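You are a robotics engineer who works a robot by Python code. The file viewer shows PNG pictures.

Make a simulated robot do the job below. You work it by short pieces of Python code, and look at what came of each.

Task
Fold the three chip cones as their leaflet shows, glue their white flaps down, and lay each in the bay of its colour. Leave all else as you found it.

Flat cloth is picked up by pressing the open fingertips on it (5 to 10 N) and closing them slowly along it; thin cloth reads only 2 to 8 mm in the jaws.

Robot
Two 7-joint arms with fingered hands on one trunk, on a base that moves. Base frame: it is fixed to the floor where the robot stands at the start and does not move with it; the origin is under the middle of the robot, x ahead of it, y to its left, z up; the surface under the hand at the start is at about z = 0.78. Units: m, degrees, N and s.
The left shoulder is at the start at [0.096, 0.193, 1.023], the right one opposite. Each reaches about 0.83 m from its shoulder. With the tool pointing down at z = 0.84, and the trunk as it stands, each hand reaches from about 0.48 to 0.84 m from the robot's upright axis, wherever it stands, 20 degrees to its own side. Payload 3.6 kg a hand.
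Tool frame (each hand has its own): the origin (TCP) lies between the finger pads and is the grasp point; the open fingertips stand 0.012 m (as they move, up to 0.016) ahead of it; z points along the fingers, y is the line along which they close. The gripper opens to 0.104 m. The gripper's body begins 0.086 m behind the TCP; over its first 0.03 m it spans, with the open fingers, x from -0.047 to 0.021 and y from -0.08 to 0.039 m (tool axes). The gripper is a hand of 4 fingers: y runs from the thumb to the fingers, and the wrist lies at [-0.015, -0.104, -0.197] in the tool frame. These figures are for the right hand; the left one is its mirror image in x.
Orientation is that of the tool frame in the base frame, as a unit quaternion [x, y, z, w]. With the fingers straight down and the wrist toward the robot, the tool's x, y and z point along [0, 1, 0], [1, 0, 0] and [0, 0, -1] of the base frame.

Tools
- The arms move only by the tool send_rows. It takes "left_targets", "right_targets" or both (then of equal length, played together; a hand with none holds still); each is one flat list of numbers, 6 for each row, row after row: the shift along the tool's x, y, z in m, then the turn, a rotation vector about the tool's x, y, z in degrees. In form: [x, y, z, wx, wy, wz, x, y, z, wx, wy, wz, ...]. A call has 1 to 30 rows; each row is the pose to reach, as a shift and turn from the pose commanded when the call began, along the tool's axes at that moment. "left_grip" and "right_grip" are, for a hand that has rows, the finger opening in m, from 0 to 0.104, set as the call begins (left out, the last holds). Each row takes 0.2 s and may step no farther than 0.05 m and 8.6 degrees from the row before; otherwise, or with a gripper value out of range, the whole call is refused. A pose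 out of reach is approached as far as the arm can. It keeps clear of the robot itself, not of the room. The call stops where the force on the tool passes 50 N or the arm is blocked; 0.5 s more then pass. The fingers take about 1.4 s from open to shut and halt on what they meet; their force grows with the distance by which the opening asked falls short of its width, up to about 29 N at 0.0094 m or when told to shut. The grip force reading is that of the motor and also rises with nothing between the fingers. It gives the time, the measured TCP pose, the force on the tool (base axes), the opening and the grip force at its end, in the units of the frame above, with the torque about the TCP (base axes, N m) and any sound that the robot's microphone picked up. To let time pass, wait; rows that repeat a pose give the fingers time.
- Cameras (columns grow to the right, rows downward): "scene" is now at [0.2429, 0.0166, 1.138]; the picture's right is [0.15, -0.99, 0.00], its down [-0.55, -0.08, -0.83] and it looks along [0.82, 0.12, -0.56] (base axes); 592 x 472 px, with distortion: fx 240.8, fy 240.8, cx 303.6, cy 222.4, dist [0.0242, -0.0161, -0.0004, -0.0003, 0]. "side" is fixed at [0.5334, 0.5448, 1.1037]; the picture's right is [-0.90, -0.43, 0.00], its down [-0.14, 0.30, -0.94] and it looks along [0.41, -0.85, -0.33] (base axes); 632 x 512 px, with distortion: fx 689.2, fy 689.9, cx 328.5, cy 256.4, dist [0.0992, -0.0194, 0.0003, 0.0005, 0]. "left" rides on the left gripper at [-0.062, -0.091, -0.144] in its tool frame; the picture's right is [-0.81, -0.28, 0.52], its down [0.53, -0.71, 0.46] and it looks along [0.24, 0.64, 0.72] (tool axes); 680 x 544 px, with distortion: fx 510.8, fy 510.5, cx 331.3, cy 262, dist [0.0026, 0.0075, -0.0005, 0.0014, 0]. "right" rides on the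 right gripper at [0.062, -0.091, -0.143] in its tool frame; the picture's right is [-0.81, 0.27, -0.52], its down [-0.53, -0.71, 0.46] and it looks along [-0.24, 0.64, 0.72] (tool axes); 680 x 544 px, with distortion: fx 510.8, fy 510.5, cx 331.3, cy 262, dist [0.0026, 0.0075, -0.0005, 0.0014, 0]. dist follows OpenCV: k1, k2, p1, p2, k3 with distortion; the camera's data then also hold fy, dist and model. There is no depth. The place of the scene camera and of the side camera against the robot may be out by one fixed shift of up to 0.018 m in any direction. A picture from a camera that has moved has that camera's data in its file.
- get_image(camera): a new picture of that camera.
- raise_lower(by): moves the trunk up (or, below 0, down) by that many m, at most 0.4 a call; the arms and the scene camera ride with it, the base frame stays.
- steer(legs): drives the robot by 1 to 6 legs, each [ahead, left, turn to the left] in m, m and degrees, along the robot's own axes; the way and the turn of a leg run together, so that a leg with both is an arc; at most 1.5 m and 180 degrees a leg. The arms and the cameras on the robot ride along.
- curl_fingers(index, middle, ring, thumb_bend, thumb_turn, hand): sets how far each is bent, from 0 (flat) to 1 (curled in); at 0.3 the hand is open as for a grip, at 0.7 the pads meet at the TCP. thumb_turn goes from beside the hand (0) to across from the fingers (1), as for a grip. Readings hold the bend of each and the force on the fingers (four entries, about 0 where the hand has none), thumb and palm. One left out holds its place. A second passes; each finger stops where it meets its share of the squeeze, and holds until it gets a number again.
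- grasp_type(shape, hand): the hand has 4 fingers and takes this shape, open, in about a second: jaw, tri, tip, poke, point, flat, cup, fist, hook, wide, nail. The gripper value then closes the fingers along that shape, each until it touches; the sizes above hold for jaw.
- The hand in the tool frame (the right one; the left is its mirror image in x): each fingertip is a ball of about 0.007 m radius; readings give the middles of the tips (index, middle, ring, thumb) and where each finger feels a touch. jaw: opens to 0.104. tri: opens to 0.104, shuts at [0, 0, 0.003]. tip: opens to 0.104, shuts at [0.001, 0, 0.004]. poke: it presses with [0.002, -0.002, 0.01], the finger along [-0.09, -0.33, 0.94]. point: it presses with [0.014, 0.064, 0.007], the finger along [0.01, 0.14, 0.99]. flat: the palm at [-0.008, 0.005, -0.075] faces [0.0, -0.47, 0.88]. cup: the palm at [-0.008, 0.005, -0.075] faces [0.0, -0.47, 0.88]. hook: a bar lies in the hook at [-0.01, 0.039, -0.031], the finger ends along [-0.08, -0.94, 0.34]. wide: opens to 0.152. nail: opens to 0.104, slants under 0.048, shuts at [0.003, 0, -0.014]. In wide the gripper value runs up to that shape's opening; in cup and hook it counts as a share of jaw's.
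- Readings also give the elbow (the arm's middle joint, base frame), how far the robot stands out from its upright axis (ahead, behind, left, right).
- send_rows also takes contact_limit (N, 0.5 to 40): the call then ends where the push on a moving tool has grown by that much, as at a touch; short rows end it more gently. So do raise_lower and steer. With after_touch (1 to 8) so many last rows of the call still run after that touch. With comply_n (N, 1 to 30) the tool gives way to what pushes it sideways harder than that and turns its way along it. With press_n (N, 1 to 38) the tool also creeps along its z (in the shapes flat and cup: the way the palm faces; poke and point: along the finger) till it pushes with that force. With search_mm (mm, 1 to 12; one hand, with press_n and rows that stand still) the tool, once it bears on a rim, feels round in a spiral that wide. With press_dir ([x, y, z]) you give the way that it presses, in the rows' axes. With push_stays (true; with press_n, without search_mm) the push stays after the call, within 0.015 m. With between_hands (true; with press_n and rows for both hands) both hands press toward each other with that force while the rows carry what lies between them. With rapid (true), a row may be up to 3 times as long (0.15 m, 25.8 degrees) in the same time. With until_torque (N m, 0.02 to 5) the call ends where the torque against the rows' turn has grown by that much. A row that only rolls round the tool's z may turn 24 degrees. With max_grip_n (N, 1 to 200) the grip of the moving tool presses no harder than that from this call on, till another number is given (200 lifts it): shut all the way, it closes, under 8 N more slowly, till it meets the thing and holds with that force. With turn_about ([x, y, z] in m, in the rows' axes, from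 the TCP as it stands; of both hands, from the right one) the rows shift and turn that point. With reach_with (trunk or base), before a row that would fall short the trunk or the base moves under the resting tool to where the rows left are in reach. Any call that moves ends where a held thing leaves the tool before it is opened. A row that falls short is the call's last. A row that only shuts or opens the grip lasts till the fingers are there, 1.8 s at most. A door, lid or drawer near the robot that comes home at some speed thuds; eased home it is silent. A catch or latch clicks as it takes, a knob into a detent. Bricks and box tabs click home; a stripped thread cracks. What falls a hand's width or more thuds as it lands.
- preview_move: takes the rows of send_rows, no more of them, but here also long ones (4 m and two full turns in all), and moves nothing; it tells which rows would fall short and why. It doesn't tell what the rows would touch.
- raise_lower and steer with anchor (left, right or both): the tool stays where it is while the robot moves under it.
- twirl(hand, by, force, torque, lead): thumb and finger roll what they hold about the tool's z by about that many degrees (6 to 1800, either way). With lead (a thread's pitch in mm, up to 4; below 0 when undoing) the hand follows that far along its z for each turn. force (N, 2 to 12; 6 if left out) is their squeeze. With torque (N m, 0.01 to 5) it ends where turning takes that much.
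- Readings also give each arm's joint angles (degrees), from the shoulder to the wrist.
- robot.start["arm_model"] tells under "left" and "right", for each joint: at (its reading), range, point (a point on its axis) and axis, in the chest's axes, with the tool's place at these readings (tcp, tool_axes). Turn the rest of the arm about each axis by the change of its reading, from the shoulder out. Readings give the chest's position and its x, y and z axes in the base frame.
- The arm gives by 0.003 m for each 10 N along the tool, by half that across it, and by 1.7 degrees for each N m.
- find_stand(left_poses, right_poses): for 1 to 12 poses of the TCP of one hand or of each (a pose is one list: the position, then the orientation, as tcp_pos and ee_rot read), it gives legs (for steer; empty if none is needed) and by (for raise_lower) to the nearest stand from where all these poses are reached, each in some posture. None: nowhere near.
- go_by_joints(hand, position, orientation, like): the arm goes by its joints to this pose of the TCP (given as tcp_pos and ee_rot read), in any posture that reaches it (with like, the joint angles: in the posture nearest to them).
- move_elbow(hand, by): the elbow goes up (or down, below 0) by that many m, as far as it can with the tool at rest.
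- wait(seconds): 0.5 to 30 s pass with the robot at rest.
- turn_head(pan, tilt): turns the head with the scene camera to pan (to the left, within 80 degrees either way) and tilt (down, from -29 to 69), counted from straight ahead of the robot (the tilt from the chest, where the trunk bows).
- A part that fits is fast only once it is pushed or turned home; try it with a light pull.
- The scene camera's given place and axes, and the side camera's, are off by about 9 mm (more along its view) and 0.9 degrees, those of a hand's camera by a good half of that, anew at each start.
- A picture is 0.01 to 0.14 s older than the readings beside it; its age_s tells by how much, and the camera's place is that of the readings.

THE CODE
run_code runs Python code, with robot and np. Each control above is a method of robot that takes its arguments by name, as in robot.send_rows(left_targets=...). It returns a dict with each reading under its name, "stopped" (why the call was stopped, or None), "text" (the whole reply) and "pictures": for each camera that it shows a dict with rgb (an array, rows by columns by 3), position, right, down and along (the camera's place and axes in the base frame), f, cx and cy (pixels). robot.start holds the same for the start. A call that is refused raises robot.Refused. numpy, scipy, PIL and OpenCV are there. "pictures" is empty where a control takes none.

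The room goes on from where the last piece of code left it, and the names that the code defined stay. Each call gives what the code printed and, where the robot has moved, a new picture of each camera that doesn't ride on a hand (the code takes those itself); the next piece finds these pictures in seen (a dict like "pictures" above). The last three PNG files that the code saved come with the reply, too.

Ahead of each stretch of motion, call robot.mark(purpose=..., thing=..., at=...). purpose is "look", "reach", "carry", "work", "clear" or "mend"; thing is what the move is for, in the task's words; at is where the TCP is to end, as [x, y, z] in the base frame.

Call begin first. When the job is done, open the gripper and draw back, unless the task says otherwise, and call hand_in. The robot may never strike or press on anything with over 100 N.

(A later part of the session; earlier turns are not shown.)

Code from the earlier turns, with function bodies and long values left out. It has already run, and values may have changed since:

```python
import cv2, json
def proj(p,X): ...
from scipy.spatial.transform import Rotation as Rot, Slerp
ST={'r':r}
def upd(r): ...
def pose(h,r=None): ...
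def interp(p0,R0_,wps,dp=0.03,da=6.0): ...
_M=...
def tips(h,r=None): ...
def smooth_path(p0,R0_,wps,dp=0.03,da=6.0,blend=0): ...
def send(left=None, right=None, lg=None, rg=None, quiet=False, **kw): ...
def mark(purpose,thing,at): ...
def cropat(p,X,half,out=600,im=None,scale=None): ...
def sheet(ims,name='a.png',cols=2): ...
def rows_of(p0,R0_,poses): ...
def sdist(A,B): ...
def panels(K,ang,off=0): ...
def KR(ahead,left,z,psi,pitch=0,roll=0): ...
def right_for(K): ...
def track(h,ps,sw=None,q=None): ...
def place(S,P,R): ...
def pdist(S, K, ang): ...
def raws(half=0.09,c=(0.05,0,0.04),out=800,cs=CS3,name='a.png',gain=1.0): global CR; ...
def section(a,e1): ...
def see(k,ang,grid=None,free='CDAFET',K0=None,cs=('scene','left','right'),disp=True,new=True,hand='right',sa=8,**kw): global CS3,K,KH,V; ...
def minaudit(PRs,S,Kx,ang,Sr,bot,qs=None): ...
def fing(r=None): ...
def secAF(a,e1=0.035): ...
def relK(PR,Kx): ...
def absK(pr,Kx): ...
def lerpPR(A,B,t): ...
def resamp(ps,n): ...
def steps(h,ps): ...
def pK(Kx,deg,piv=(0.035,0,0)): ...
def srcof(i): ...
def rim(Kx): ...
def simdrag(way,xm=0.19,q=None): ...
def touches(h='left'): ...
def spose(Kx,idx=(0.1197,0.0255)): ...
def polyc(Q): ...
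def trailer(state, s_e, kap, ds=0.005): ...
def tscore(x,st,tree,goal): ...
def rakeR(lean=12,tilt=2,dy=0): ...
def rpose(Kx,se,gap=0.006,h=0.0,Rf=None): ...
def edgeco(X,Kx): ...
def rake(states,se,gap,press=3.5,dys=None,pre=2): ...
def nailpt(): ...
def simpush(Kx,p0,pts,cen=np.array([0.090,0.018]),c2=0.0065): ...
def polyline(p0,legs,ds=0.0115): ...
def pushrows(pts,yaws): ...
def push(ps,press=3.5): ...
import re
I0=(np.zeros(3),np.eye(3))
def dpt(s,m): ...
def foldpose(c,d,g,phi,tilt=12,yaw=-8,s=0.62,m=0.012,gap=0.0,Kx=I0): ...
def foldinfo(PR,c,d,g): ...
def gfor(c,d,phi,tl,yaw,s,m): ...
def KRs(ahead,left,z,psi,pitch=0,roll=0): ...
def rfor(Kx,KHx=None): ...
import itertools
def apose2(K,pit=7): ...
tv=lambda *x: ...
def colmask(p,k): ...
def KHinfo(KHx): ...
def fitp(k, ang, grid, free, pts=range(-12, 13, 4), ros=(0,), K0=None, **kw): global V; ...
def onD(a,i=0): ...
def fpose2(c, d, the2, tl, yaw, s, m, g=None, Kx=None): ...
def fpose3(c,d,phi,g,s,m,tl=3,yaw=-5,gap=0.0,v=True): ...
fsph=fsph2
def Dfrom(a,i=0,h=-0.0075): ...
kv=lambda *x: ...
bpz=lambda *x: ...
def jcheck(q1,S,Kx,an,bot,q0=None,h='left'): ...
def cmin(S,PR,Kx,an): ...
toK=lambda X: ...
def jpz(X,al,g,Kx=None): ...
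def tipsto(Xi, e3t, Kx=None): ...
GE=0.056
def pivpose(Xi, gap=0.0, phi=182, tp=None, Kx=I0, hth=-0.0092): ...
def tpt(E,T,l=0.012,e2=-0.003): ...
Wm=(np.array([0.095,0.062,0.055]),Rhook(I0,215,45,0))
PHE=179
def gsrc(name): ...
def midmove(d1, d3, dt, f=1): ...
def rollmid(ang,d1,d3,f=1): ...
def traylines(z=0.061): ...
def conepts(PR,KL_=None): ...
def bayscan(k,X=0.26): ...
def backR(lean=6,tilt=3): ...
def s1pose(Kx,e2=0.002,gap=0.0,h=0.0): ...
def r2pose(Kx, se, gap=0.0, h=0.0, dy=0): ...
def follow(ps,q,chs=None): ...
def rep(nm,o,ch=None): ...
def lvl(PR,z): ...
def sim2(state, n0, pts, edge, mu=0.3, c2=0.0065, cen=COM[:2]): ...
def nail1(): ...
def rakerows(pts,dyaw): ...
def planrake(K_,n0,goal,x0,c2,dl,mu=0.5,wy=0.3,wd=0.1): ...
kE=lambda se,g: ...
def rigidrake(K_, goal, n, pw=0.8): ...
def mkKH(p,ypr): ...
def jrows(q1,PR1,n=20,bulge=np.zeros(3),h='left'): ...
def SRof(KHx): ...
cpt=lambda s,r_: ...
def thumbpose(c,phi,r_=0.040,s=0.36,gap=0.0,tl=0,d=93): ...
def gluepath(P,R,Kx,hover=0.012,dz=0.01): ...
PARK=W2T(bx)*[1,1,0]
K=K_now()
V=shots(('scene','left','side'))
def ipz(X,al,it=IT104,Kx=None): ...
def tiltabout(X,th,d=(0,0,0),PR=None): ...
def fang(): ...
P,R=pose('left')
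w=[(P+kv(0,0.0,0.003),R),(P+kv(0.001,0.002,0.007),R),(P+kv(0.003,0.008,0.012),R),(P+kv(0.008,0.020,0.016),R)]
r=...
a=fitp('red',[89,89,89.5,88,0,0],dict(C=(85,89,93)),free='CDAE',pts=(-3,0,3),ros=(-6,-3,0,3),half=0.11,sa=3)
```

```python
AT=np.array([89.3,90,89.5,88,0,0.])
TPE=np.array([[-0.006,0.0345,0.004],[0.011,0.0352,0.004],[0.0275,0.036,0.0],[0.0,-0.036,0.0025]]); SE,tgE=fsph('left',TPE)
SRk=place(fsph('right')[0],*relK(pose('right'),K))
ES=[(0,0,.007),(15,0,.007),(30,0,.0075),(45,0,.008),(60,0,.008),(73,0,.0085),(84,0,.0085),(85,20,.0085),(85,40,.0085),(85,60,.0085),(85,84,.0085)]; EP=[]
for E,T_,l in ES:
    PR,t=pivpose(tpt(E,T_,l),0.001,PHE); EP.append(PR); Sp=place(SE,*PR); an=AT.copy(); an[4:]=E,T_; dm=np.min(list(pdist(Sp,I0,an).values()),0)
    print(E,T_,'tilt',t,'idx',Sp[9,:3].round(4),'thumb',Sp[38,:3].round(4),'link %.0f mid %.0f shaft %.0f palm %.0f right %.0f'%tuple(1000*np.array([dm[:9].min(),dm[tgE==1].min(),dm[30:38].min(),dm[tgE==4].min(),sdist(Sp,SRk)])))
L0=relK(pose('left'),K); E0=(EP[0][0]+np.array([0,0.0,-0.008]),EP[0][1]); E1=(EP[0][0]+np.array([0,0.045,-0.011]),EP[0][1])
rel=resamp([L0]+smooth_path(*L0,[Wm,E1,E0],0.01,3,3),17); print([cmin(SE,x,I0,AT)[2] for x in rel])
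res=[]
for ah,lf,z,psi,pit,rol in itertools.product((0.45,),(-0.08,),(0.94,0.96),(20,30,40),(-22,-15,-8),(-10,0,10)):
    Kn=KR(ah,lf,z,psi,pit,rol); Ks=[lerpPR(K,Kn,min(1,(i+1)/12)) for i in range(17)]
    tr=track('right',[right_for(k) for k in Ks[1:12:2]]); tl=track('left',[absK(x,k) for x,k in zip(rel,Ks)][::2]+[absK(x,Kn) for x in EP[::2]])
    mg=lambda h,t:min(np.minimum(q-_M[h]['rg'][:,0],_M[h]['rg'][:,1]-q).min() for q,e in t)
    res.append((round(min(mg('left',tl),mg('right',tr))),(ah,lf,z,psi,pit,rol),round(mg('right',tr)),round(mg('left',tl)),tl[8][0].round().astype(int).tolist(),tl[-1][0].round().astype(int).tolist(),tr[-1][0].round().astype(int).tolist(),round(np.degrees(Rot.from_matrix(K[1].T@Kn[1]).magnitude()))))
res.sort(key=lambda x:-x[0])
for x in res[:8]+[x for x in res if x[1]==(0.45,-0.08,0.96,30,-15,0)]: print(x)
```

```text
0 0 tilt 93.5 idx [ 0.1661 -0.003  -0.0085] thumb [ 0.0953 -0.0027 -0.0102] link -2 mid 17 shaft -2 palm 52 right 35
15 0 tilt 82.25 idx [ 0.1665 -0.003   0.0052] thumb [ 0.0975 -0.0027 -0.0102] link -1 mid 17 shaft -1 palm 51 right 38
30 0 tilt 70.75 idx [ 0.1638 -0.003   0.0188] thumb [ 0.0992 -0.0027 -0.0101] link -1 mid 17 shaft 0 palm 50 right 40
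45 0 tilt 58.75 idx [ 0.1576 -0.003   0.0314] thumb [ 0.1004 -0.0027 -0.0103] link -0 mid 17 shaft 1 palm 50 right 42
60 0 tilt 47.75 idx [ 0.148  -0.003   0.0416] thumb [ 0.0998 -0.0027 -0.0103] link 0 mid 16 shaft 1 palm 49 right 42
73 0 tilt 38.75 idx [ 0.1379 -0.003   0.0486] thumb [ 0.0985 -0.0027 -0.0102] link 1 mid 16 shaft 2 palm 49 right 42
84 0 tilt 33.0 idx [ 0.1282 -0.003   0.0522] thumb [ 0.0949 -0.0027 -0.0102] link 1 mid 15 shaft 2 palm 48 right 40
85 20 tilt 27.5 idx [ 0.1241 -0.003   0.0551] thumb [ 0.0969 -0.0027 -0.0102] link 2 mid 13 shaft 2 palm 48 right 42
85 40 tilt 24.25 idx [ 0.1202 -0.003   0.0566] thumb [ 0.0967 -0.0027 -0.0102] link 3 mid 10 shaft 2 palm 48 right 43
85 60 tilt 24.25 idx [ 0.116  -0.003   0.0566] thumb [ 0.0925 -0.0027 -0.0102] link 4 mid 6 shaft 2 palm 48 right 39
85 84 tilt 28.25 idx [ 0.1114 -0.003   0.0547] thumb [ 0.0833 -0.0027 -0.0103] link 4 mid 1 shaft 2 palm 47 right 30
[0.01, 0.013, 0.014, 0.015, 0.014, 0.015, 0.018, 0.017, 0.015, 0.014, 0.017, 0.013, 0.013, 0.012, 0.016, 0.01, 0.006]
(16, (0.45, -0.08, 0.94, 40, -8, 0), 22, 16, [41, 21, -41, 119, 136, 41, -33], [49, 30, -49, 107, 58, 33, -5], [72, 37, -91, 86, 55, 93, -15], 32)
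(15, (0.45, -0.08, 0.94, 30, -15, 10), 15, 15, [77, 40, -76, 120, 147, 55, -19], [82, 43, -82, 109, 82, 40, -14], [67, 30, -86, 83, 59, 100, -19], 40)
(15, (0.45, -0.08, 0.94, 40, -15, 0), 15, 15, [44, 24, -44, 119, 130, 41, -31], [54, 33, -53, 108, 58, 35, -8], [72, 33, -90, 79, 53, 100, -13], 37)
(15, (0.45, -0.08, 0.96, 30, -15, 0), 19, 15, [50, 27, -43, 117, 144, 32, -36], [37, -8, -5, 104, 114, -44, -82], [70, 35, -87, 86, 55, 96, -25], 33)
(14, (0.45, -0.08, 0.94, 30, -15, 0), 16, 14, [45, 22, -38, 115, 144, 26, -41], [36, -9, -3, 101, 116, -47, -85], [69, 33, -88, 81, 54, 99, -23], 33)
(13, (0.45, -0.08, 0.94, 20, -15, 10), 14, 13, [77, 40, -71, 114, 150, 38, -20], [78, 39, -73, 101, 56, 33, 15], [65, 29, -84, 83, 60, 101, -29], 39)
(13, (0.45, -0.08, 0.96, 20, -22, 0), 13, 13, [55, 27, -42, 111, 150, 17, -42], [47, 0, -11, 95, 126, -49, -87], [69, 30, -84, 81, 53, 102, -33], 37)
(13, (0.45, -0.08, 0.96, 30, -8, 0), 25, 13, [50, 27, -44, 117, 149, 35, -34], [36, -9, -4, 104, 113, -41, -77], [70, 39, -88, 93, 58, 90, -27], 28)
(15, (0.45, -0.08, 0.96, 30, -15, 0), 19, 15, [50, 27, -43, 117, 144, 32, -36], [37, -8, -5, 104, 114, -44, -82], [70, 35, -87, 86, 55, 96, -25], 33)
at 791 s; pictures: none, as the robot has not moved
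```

```python
rel=resamp([L0]+smooth_path(*L0,[Wm,E1,E0],0.01,3,3),18); KE=KR(0.45,-0.08,0.96,30,-15,0); Ks=[lerpPR(K,KE,min(1,(i+1)/12)) for i in range(18)]
Ls=[absK(x,k) for x,k in zip(rel,Ks)]; Rs=[right_for(k) for k in Ks]; sw=[absK(x,KE) for x in EP[:8]]
tl=track('left',Ls+sw); print([q.round().astype(int).tolist() for q,e in tl[::4]],steps('left',Ls),steps('right',Rs),min(cmin(SE,x,I0,AT)[2] for x in rel),minaudit(Ls+sw,SE,None,None,None,PARK,[q for q,e in tl]))
t=robot.preview_move(left_targets=rows_of(*pose('left'),Ls+sw),right_targets=rows_of(*pose('right'),Rs+Rs[-1:]*len(sw)))['text']; print(t[:100])
if t.startswith('every') and steps('left',Ls)[1]<8.5:
    mark('reach','end of the red chip cone',Ls[-1][0])
    r=send(left=Ls,right=Rs,lg=GE); print(r['left_fingertips'])
    a=see('red',AT,free='CDAE',half=0.11,c=(0.09,0,0.02),sa=3); fing()
```

```text
[[99, 60, -79, 122, 101, -14, -12], [74, 57, -55, 118, 130, -15, -35], [59, 52, -42, 119, 140, -8, -39], [57, 48, -48, 125, 143, 21, -33], [51, 33, -46, 120, 141, 34, -28], [49, 25, -40, 113, 112, 20, -25], [61, 34, -54, 103, 52, 32, 12]] (np.float64(0.022), np.float64(7.5)) (np.float64(0.005), np.float64(2.7)) 0.006 {'table': 0.076, 'wall': 0.431, 'leaf': 0.163, 'tray': 0.27, 'bottle': 0.078}
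every row is in reach
left fingertips at the last pose, as now bent (base frame): [[0.553, -0.077, 1
t 795.3 stopped: None
  left p [0.5798, -0.0851, 0.9749] q [0.631, 0.316, -0.557, 0.438] F [0.1, 0.5, -0.6] open 0.0561 gf 0.1 ff [0.0, 0.0, 0.1, 0.1, 0.0, 0.0] J [54.3, 30.0, -48.4, 117.1, 141.0, 34.9, -28.6] elb [0.6697, 0.4046, 0.8779]
  right p [0.4984, -0.0352, 0.9614] q [0.397, 0.287, 0.482, 0.726] F [0.8, -0.6, -0.2] open 0.0002 gf 15.4 ff [9.1, 6.4, 0.1, 0.1, 15.7, 0.1] J [70.1, 34.5, -86.7, 85.9, 54.9, 96.2, -24.6] elb [0.1319, -0.0137, 0.9167]
  > left joints allow a turn about the tool's z of: [20.0, -20.0]
  > right joints allow a turn about the tool's z of: [310.0, -240.0]
[[-0.0054, 0.0354, 0.0041], [0.0109, 0.035, 0.004], [0.0272, 0.0346, 0.0002], [0.0004, -0.0359, 0.0037]]
fit [50, 40, 41] inl 0.98 ang {'C': 88.6, 'D': 88.4, 'A': 90.9, 'F': 88.0, 'E': 1.6, 'T': 0.0} sd [0.7 0.5 0.3 0.8 0.7 0.8 0.8]
in hand (array([ 0.0358,  0.0081, -0.0059]), array([-5.2, 16.8, -0.4]))
  left bend [0.48, 0.49, 0.49, 0.49, 1.0] ff [0.0, 0.0, 0.1, 0.1, 0.0, 0.0] tips in K [[0.1669, -0.0039, -0.0132], [0.1657, -0.0039, -0.0295], [0.1643, -0.0002, -0.0457], [0.0954, -0.005, -0.0152]] touch None
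  right bend [0.66, 0.68, 0.34, 0.75, 1.0] ff [9.1, 6.4, 0.1, 0.1, 15.7, 0.1] tips in K [[0.037, 0.0163, 0.0045], [0.0391, -0.0022, 0.0045], [0.0237, -0.0195, 0.0472], [0.0368, 0.0078, -0.0057]] touch [[0.0081, 0.0054, 0.0043], [-0.0105, 0.0041, 0.0038], None, [0.0, 0.0037, 0.0017]]
at 795 s; pictures: scene, side, a.png
```

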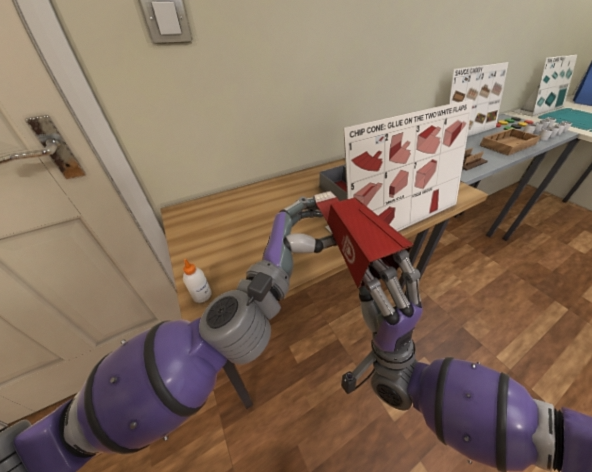

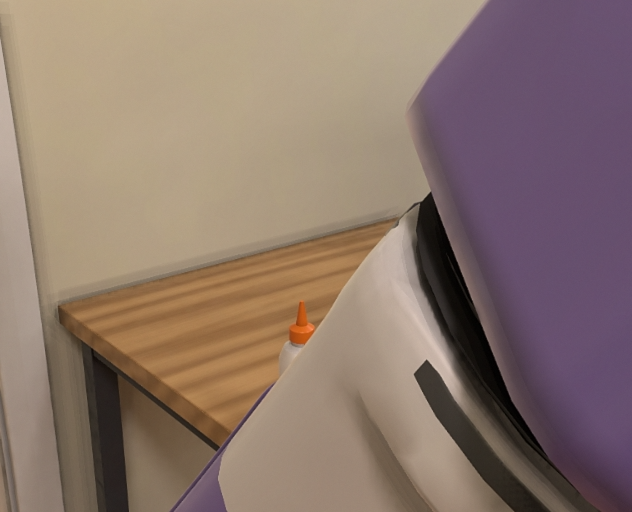

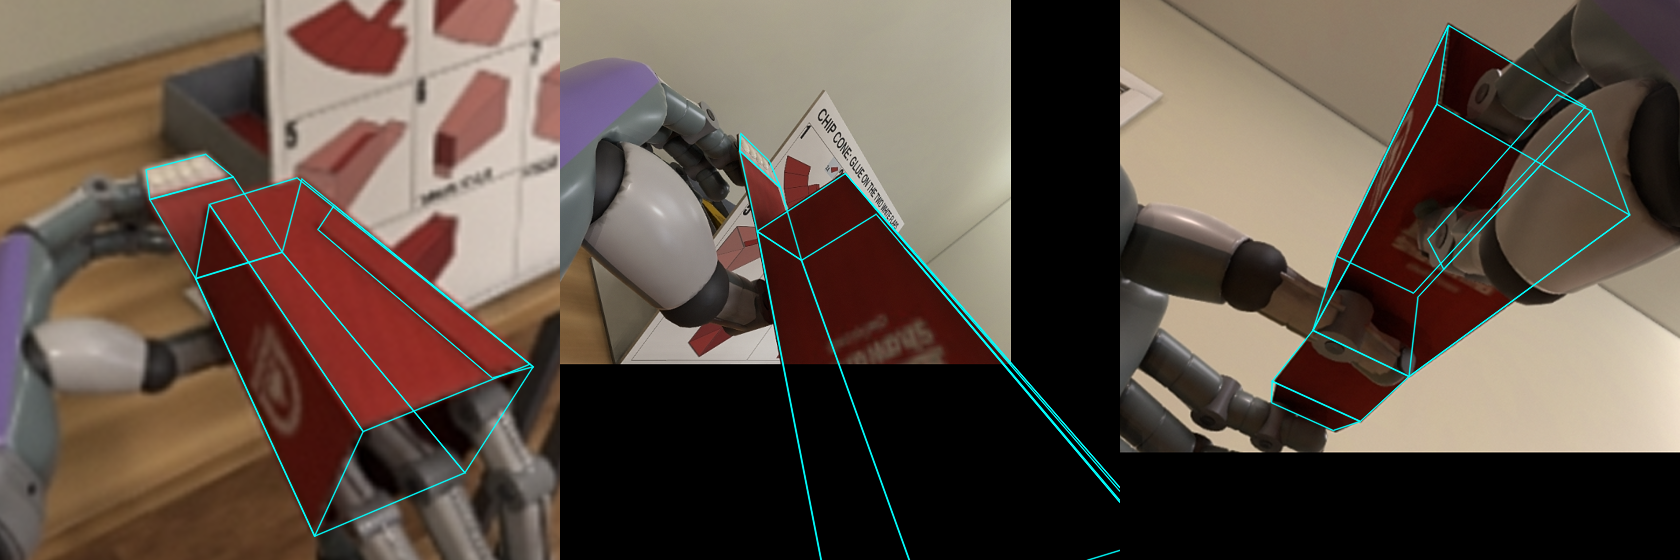

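```python
TPE=np.array(ST['r']['left_fingertips']); Kf=K
w=[pivpose(tpt(E,T_,l),0.0012,PHE,Kx=pK(Kf,dp))[0] for E,T_,l,dp in ((2,0,.008,0),(15,0,.008,-0.3),(30,0,.0085,-0.5),(45,0,.009,-0.6),(60,0,.0095,-0.6),(73,0,.010,-0.6),(83,0,.0105,-0.6))]
ps=interp(*pose('left'),w,0.008,6.5); print(len(ps))
mark('work','end panel of the red chip cone',ps[-1][0])
r=send(left=ps)
a=fitp('red',[89,89,90,88,80,0],dict(E=range(64,90,6)),free='CDAE',pts=(-12,-9,-6,-3,0),half=0.08,c=(0.10,0,0.025),sa=3); fing()
raws(0.05,(0.12,0,0.035),700,cs=('scene','left'),name='b.png',gain=1.6)
```

```text
12
t 798.1 stopped: None
  left p [0.5578, -0.0739, 1.008] q [0.701, -0.068, -0.253, 0.664] F [0.4, 1.0, 0.4] open 0.0563 gf 0.1 ff [0.3, 0.0, 0.0, 0.1, 0.1, 0.0] J [63.6, 34.8, -56.5, 102.2, 50.3, 33.5, 13.2] elb [0.7035, 0.3886, 0.9091]
  > left joints allow a turn about the tool's z of: [190.0, -30.0]
coarse [(4241, -3, 0, [89.0, 89.0, 90.0, 88.0, 88.0, 0.0]), (4252, 0, 0, [89.0, 89.0, 90.0, 88.0, 88.0, 0.0])]
fit [48, 36, 24] inl 0.92 ang {'C': 88.1, 'D': 86.8, 'A': 90.1, 'F': 88.0, 'E': 80.7, 'T': 0.0} sd [0.6 0.3 0.4 0.7 0.9 0.8 0.7]
in hand (array([ 0.0362,  0.0077, -0.005 ]), array([-5.5, 14.5,  0.3]))
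  left bend [0.48, 0.49, 0.49, 0.49, 1.0] ff [0.3, 0.0, 0.0, 0.1, 0.1, 0.0] tips in K [[0.1315, -0.0026, 0.052], [0.1451, -0.0027, 0.043], [0.1586, 0.0009, 0.0338], [0.0983, -0.0042, -0.0113]] touch None
  right bend [0.66, 0.68, 0.34, 0.75, 1.0] ff [9.0, 6.8, 0.0, 0.0, 15.5, 0.1] tips in K [[0.0377, 0.016, 0.0051], [0.04, -0.0024, 0.0053], [0.0264, -0.0193, 0.0488], [0.0373, 0.0074, -0.0049]] touch [[0.0073, 0.0046, 0.0039], [-0.0112, 0.0039, 0.0046], None, [-0.0003, 0.0037, 0.0031]]
at 798 s; pictures: scene, side, a.png, b.png
```

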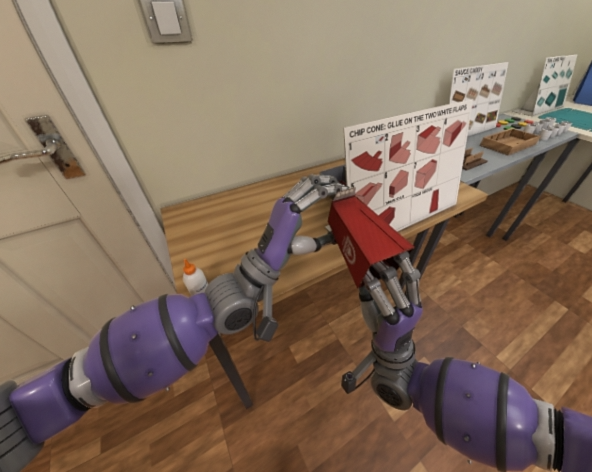

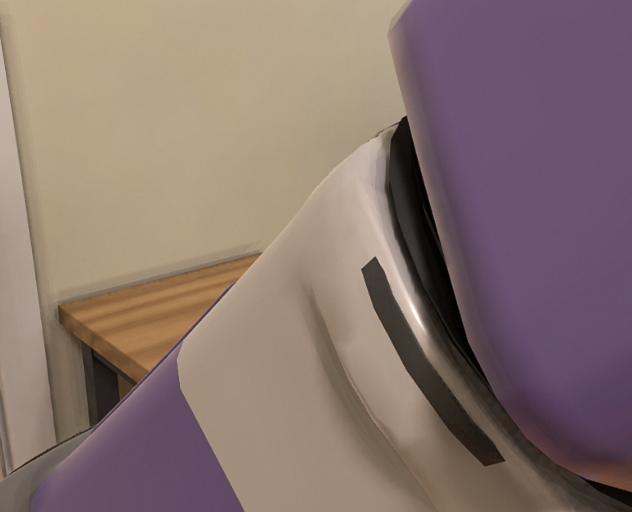

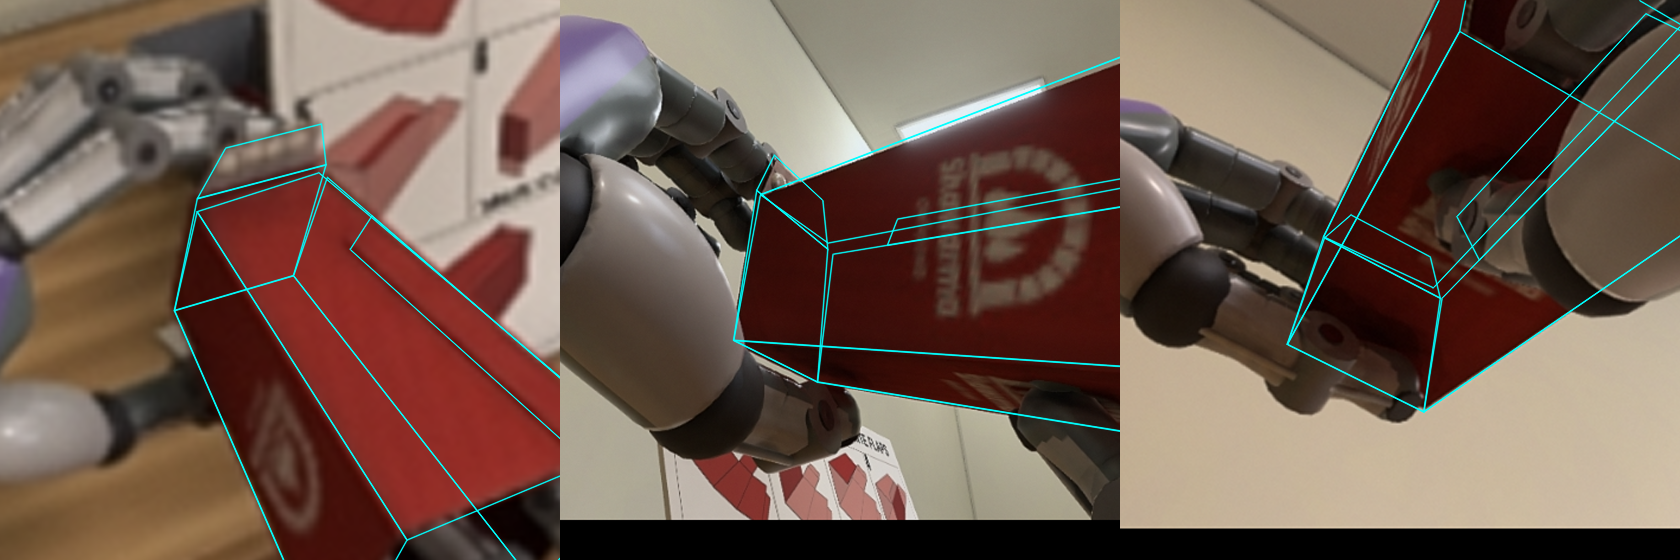

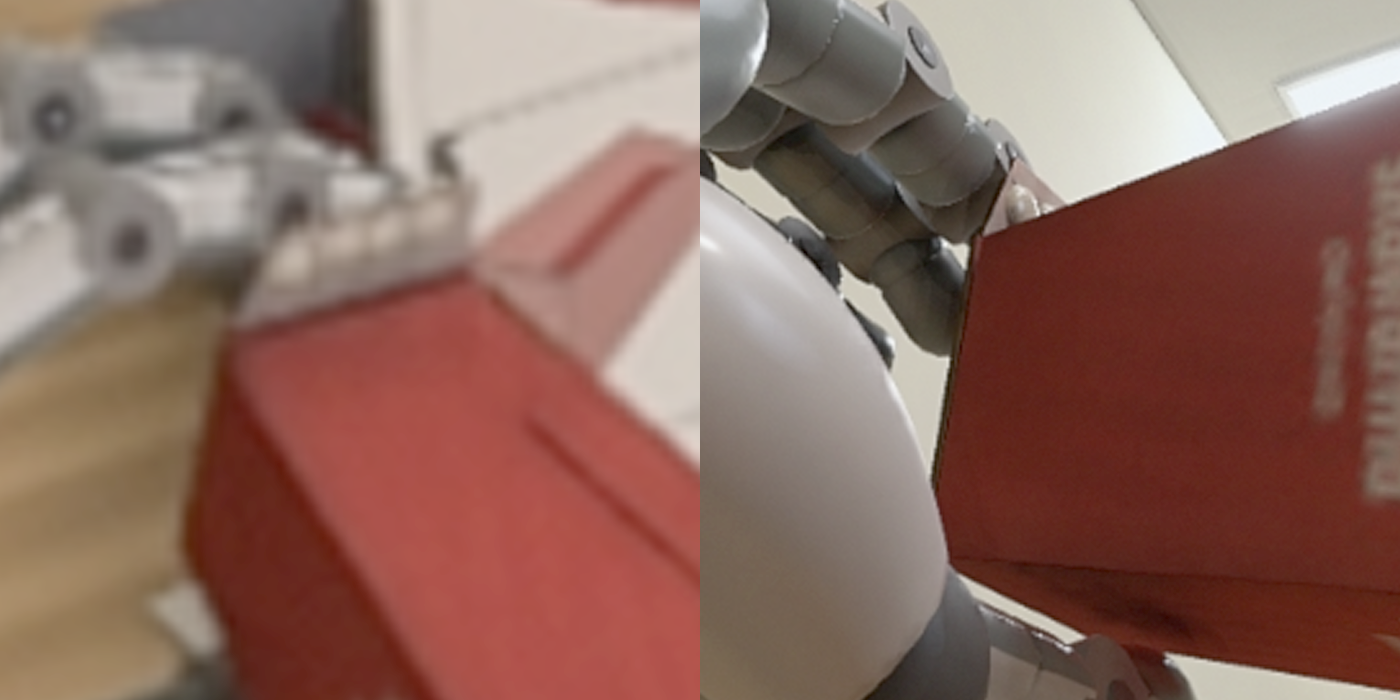

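```python
TPE=np.array(ST['r']['left_fingertips']); Kf=K
w=[pivpose(X,g,PHE,Kx=Kf) for X,g in (((0.1275,-0.003,0.0532),0.0015),((0.1238,-0.003,0.0553),0.001),((0.1195,-0.003,0.0565),0.0005))]
print([x[1] for x in w]); w=[x[0] for x in w]
SE,tgE=fsph('left',TPE)
for x in w: print(toK(place(SE,*x)[[9,38],:3]))
ps=interp(*pose('left'),w,0.004,4); print(len(ps),track('left',ps)[-1])
mark('work','white end tab of the red chip cone',ps[-1][0])
r=send(left=ps)
a=fitp('red',[89,89,90,88,84,35],dict(E=(80,84)),free='CDAE',pts=(-6,-3,0,3),half=0.08,c=(0.10,0,0.025),sa=3,disp=False); fing()
raws(0.04,(0.115,0,0.035),700,cs=('scene','left'),name='b.png',gain=1.7)
```

```text
[np.float64(31.25), np.float64(28.25), np.float64(27.0)]
[[ 0.1275 -0.003   0.0532]
 [ 0.0955 -0.0038 -0.0108]]
[[ 0.1238 -0.003   0.0553]
 [ 0.0952 -0.0038 -0.0102]]
[[ 0.1195 -0.003   0.0565]
 [ 0.0923 -0.0038 -0.0097]]
3 (array([ 64.6668,  35.5744, -57.722 , 102.7426,  47.3203,  33.9144,  11.6769]), np.float64(3.326110764350093e-05))
t 799.1 stopped: None
  left p [0.5515, -0.0698, 1.0088] q [0.704, -0.093, -0.217, 0.67] F [1.9, -0.3, 1.6] open 0.0569 gf 0.1 ff [1.7, 0.0, 0.0, 0.0, 0.0, 0.0] J [64.1, 35.5, -57.1, 103.1, 47.7, 33.3, 11.1] elb [0.7054, 0.3898, 0.913]
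  > left joints allow a turn about the tool's z of: [180.0, -30.0]
coarse [(3969, 0, 0, [89.0, 89.0, 90.0, 88.0, 84.0, 35.0]), (4022, -3, 0, [89.0, 89.0, 90.0, 88.0, 84.0, 35.0])]
fit [47, 33, 25] inl 0.97 ang {'C': 89.4, 'D': 85.9, 'A': 89.2, 'F': 88.0, 'E': 84.0, 'T': 35.0} sd [0.5 0.4 0.4 0.6 0.9 0.9 0.8]
in hand (array([ 0.0353,  0.0062, -0.0052]), array([-6.1, 11.7,  0.2]))
  left bend [0.47, 0.49, 0.49, 0.49, 1.0] ff [1.7, 0.0, 0.0, 0.0, 0.0, 0.0] tips in K [[0.1248, -0.0024, 0.0522], [0.1387, -0.0021, 0.0432], [0.1525, 0.002, 0.0346], [0.0939, -0.0034, -0.0127]] touch [[-0.0099, 0.0333, 0.0035], None, None, None]
  right bend [0.66, 0.68, 0.34, 0.75, 1.0] ff [8.9, 7.0, 0.0, 0.0, 16.3, 0.0] tips in K [[0.0372, 0.0146, 0.0049], [0.0397, -0.0039, 0.0049], [0.0284, -0.0209, 0.0491], [0.0363, 0.0059, -0.0051]] touch [[0.0077, 0.0049, 0.004], [-0.0109, 0.0038, 0.0046], None, [0.0005, 0.0045, 0.0019]]
at 799 s; pictures: scene, side, b.png
```

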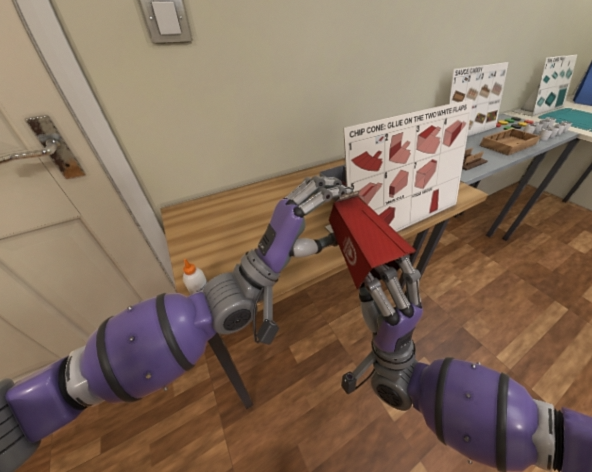

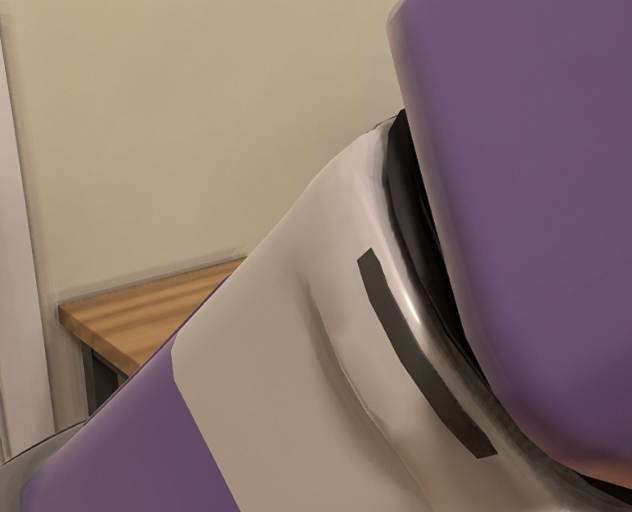

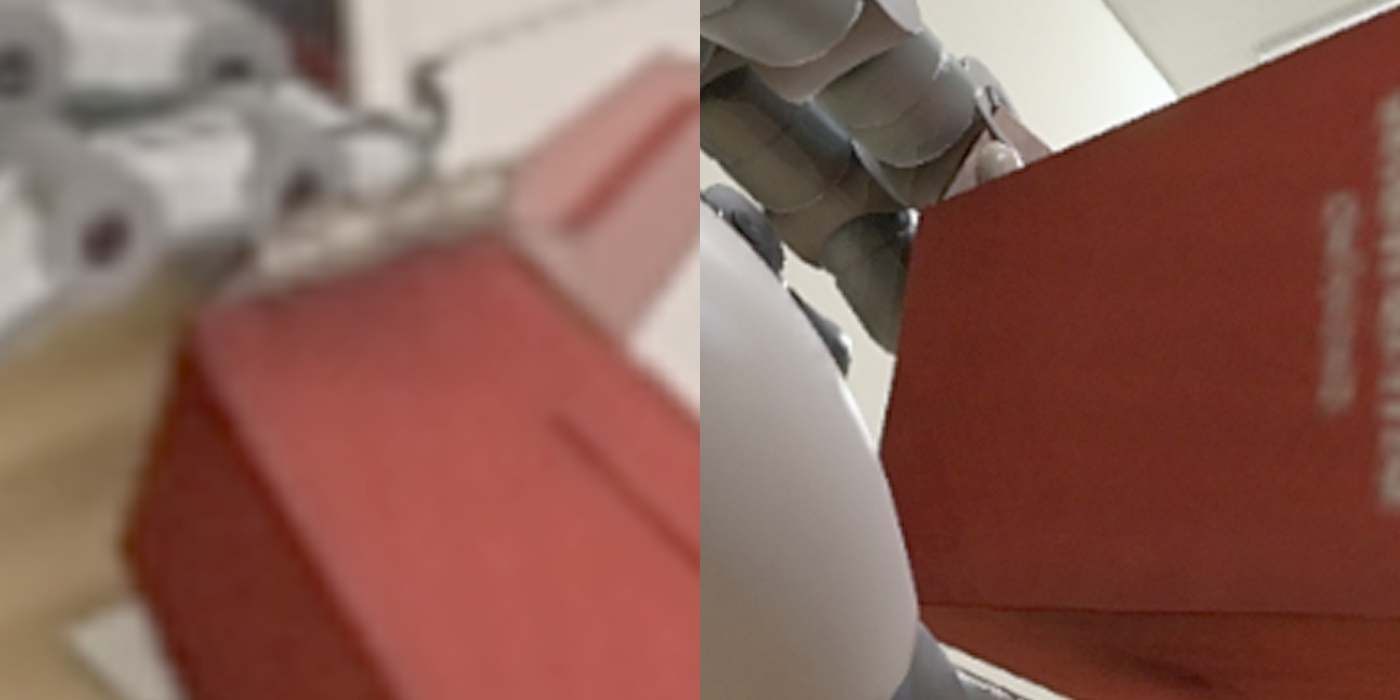

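```python
TPE=np.array(ST['r']['left_fingertips']); Kf=K
w=[pivpose(X,g,PHE,Kx=Kf) for X,g in (((0.1215,-0.0025,0.0545),0.0012),((0.1175,-0.0025,0.0557),0.0),((0.1145,-0.0025,0.0556),-0.0005))]
print([x[1] for x in w]); w=[x[0] for x in w]
SE,tgE=fsph('left',TPE)
for x in w: print(toK(place(SE,*x)[[9,19,38],:3]))
ps=interp(*pose('left'),w,0.004,3); print(len(ps),track('left',ps)[-1])
mark('work','white end tab of the red chip cone',ps[-1][0])
r=send(left=ps)
a=fitp('red',[89,88,90,88,84,65],dict(E=(80,84)),free='CDAE',pts=(-3,0,3),half=0.08,c=(0.10,0,0.025),sa=3,disp=False); fing()
raws(0.04,(0.115,0,0.035),700,cs=('scene','left'),name='b.png',gain=1.7)
```

```text
[np.float64(30.25), np.float64(30.25), np.float64(31.25)]
[[ 0.1215 -0.0025  0.0545]
 [ 0.1354 -0.0025  0.0456]
 [ 0.0906 -0.0034 -0.0104]]
[[ 0.1175 -0.0025  0.0557]
 [ 0.1314 -0.0025  0.0468]
 [ 0.0866 -0.0034 -0.0092]]
[[ 0.1145 -0.0025  0.0556]
 [ 0.1282 -0.0025  0.0464]
 [ 0.0825 -0.0034 -0.0087]]
4 (array([ 63.1954,  35.481 , -57.0378, 104.7281,  48.3782,  32.5174,  10.804 ]), np.float64(9.190075089547951e-05))
t 800.4 stopped: None
  left p [0.5408, -0.0638, 1.0093] q [0.701, -0.093, -0.23, 0.668] F [2.8, -0.6, 3.4] open 0.0567 gf 0.1 ff [4.2, 0.1, 0.1, 0.1, 0.1, 0.0] J [63.2, 35.2, -57.2, 104.4, 48.0, 33.0, 11.0] elb [0.7041, 0.3926, 0.9065]
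  > left joints allow a turn about the tool's z of: [180.0, -30.0]
coarse [(4330, -3, 0, [89.0, 88.0, 90.0, 88.0, 84.0, 65.0]), (4359, -3, 0, [89.0, 88.0, 90.0, 88.0, 80.0, 65.0])]
fit [41, 45, 25] inl 0.94 ang {'C': 89.0, 'D': 88.1, 'A': 91.2, 'F': 88.0, 'E': 84.0, 'T': 65.0} sd [0.6 0.4 0.4 0.8 1.  0.8 1.1]
in hand (array([ 0.0352,  0.0078, -0.0048]), array([-5.5,  6.8, -0.8]))
  left bend [0.47, 0.49, 0.49, 0.49, 1.0] ff [4.2, 0.1, 0.1, 0.1, 0.1, 0.0] tips in K [[0.1188, -0.002, 0.0519], [0.1314, -0.0015, 0.0399], [0.1443, 0.0023, 0.0299], [0.0811, -0.0014, -0.0112]] touch [[-0.0072, 0.0335, 0.0048], None, None, None]
  right bend [0.67, 0.68, 0.34, 0.75, 1.0] ff [9.2, 7.3, 0.0, 0.0, 18.0, 0.0] tips in K [[0.0381, 0.016, 0.0053], [0.0403, -0.0025, 0.0048], [0.0326, -0.0202, 0.0494], [0.0363, 0.0075, -0.0047]] touch [[0.0078, 0.0057, 0.0052], [-0.0106, 0.0038, 0.0048], None, [0.001, 0.0035, 0.002]]
at 800 s; pictures: scene, side, b.png
```

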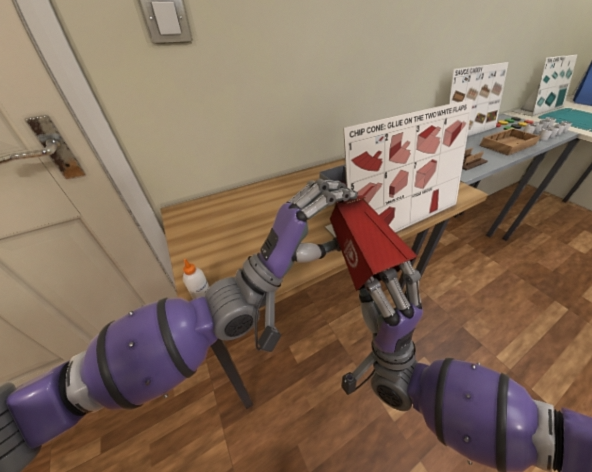

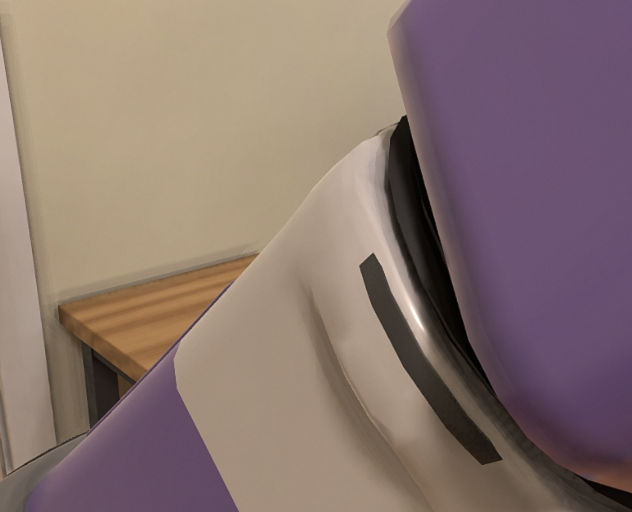

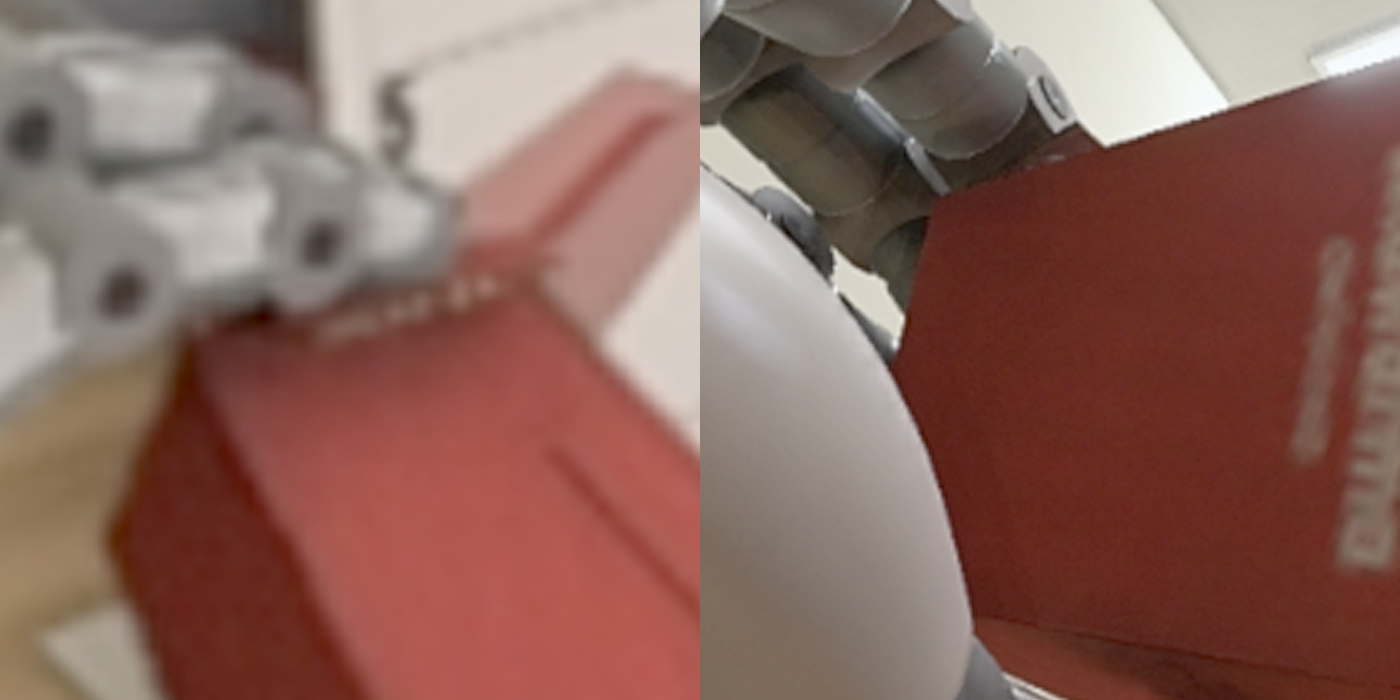

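```python
def tabview(ths=(40,55,70),half=0.03,E=84):
    ims=[]
    for c in ('scene','left'):
        p=cropat(V[c],K[0]+K[1]@np.array([0.113,0.005,0.045]),half,700); im=np.clip(255*(p['rgb']/255.)**(1/1.9),0,255).astype(np.uint8).copy()
        for th,col in zip(ths,((0,255,255),(255,255,0),(0,255,0),(255,0,255))):
            uv=proj(p,panels(K,[*a[:4],E,th])['T']); cv2.polylines(im,[uv.round().astype(np.int32)],True,col,1,cv2.LINE_AA)
        for t in tips('left')[:2]: cv2.circle(im,tuple(proj(p,t)[0].round().astype(int).tolist()),4,(0,0,255),-1)
        ims.append(im)
    sheet(ims,'c.png',cols=2)
tabview(); print(K[1].T@np.array(ST['r']['left_wrist_force']),K[1].T@np.array(ST['r']['right_wrist_force']),toK(V['scene']['position']),toK(V['left']['position']))
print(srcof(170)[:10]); 
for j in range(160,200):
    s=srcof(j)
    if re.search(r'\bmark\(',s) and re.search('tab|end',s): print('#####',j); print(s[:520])
```

```text
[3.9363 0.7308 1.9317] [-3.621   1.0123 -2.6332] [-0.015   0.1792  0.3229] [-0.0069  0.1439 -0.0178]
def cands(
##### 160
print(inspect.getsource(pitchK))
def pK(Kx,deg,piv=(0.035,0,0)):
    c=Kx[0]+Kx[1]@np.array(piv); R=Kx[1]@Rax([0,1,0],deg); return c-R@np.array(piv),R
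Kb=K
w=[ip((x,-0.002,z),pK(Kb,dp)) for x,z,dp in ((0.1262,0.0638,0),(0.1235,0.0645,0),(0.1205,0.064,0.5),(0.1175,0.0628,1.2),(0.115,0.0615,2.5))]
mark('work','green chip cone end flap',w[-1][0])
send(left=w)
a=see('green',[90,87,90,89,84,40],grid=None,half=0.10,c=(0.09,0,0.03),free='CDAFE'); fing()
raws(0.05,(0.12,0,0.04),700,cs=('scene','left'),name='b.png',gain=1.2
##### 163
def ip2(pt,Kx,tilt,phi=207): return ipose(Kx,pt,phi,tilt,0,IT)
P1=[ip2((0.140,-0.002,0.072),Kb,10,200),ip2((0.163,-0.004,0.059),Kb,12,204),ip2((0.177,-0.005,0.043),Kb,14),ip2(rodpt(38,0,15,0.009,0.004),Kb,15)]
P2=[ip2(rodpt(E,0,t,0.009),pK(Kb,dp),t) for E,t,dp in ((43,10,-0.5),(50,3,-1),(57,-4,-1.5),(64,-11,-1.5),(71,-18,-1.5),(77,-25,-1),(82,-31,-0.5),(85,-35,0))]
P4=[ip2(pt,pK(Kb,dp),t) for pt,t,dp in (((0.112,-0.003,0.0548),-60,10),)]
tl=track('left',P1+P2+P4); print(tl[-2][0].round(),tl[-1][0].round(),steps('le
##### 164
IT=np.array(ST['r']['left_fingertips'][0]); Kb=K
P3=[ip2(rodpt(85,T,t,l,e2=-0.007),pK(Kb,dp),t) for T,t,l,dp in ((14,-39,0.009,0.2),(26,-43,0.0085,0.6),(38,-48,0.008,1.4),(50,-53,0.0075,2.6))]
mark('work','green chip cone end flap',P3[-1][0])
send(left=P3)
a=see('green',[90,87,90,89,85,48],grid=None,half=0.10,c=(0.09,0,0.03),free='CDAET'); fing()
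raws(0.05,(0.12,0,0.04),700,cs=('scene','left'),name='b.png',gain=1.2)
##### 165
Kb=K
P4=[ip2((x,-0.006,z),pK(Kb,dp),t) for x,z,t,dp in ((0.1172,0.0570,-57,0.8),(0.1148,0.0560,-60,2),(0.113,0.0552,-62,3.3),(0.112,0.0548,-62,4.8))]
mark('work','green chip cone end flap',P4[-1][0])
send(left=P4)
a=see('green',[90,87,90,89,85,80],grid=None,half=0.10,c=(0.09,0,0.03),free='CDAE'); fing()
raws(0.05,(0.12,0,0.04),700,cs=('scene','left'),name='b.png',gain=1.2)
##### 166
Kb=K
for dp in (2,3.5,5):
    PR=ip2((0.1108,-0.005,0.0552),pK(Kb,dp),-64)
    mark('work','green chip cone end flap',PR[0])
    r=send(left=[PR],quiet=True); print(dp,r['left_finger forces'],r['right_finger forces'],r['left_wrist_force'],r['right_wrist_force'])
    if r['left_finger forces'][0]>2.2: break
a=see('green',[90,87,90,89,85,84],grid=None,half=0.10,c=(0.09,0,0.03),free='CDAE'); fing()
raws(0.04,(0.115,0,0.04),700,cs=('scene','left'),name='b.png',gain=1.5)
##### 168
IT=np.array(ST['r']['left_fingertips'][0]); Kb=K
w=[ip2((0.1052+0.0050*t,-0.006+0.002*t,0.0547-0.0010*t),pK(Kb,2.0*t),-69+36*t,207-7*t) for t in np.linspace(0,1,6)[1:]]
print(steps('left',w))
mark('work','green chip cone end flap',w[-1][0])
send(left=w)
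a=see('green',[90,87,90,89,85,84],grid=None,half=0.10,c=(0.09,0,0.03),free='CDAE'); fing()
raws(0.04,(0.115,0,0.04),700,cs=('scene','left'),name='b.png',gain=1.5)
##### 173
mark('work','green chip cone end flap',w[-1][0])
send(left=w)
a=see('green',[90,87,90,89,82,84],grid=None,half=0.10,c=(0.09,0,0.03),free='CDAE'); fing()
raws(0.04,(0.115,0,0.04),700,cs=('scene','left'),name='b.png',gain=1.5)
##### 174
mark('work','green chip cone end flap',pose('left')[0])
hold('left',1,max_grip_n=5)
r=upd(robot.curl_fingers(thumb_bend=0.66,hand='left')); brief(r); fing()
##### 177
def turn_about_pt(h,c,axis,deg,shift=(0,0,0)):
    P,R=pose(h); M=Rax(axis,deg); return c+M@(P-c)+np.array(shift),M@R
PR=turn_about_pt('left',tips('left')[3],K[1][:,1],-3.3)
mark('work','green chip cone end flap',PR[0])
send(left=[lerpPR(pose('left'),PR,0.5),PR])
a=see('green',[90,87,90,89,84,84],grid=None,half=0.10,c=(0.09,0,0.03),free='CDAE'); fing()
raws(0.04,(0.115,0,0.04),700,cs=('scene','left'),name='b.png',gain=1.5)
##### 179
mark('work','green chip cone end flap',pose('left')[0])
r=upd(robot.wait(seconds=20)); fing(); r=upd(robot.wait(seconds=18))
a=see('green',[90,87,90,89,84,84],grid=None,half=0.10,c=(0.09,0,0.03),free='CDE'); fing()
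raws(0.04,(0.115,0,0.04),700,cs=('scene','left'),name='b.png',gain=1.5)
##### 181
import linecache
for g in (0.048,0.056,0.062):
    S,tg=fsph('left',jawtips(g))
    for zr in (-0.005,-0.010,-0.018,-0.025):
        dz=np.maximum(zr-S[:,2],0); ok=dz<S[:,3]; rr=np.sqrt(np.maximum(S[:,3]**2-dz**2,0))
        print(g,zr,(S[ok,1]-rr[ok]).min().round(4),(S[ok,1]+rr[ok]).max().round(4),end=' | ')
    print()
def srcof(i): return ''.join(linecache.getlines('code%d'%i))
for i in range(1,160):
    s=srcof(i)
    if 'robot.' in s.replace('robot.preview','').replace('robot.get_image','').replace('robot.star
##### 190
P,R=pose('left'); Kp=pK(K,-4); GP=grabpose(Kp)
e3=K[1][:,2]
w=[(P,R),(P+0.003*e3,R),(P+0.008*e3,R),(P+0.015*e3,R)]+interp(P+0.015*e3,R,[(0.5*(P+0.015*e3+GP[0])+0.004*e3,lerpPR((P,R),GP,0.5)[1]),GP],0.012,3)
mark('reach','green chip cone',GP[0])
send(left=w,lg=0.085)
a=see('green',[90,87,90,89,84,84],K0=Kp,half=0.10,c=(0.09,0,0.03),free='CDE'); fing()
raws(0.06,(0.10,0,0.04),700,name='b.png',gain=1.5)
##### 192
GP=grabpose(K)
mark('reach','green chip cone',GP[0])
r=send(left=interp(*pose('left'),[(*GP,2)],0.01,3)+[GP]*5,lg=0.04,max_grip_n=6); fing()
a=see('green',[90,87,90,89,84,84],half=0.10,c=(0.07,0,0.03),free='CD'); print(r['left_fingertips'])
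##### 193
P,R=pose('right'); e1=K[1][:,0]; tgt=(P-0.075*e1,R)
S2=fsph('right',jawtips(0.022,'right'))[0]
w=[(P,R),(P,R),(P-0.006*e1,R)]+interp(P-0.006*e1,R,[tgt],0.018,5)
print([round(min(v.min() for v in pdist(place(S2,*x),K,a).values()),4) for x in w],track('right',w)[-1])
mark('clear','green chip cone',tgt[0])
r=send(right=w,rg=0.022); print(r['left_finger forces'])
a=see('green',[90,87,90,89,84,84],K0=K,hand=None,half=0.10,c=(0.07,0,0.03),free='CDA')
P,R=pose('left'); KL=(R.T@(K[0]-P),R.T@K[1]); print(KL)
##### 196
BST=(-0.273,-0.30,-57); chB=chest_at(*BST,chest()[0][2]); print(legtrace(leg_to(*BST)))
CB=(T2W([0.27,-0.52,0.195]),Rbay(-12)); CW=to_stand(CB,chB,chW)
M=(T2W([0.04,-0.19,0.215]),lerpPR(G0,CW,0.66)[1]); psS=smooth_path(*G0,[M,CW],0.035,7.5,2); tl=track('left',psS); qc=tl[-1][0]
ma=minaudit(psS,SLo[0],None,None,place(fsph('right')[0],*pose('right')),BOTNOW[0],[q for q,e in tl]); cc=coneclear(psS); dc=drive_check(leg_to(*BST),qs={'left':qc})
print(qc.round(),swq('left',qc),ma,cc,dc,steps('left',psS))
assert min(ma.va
at 800 s; pictures: c.png
```

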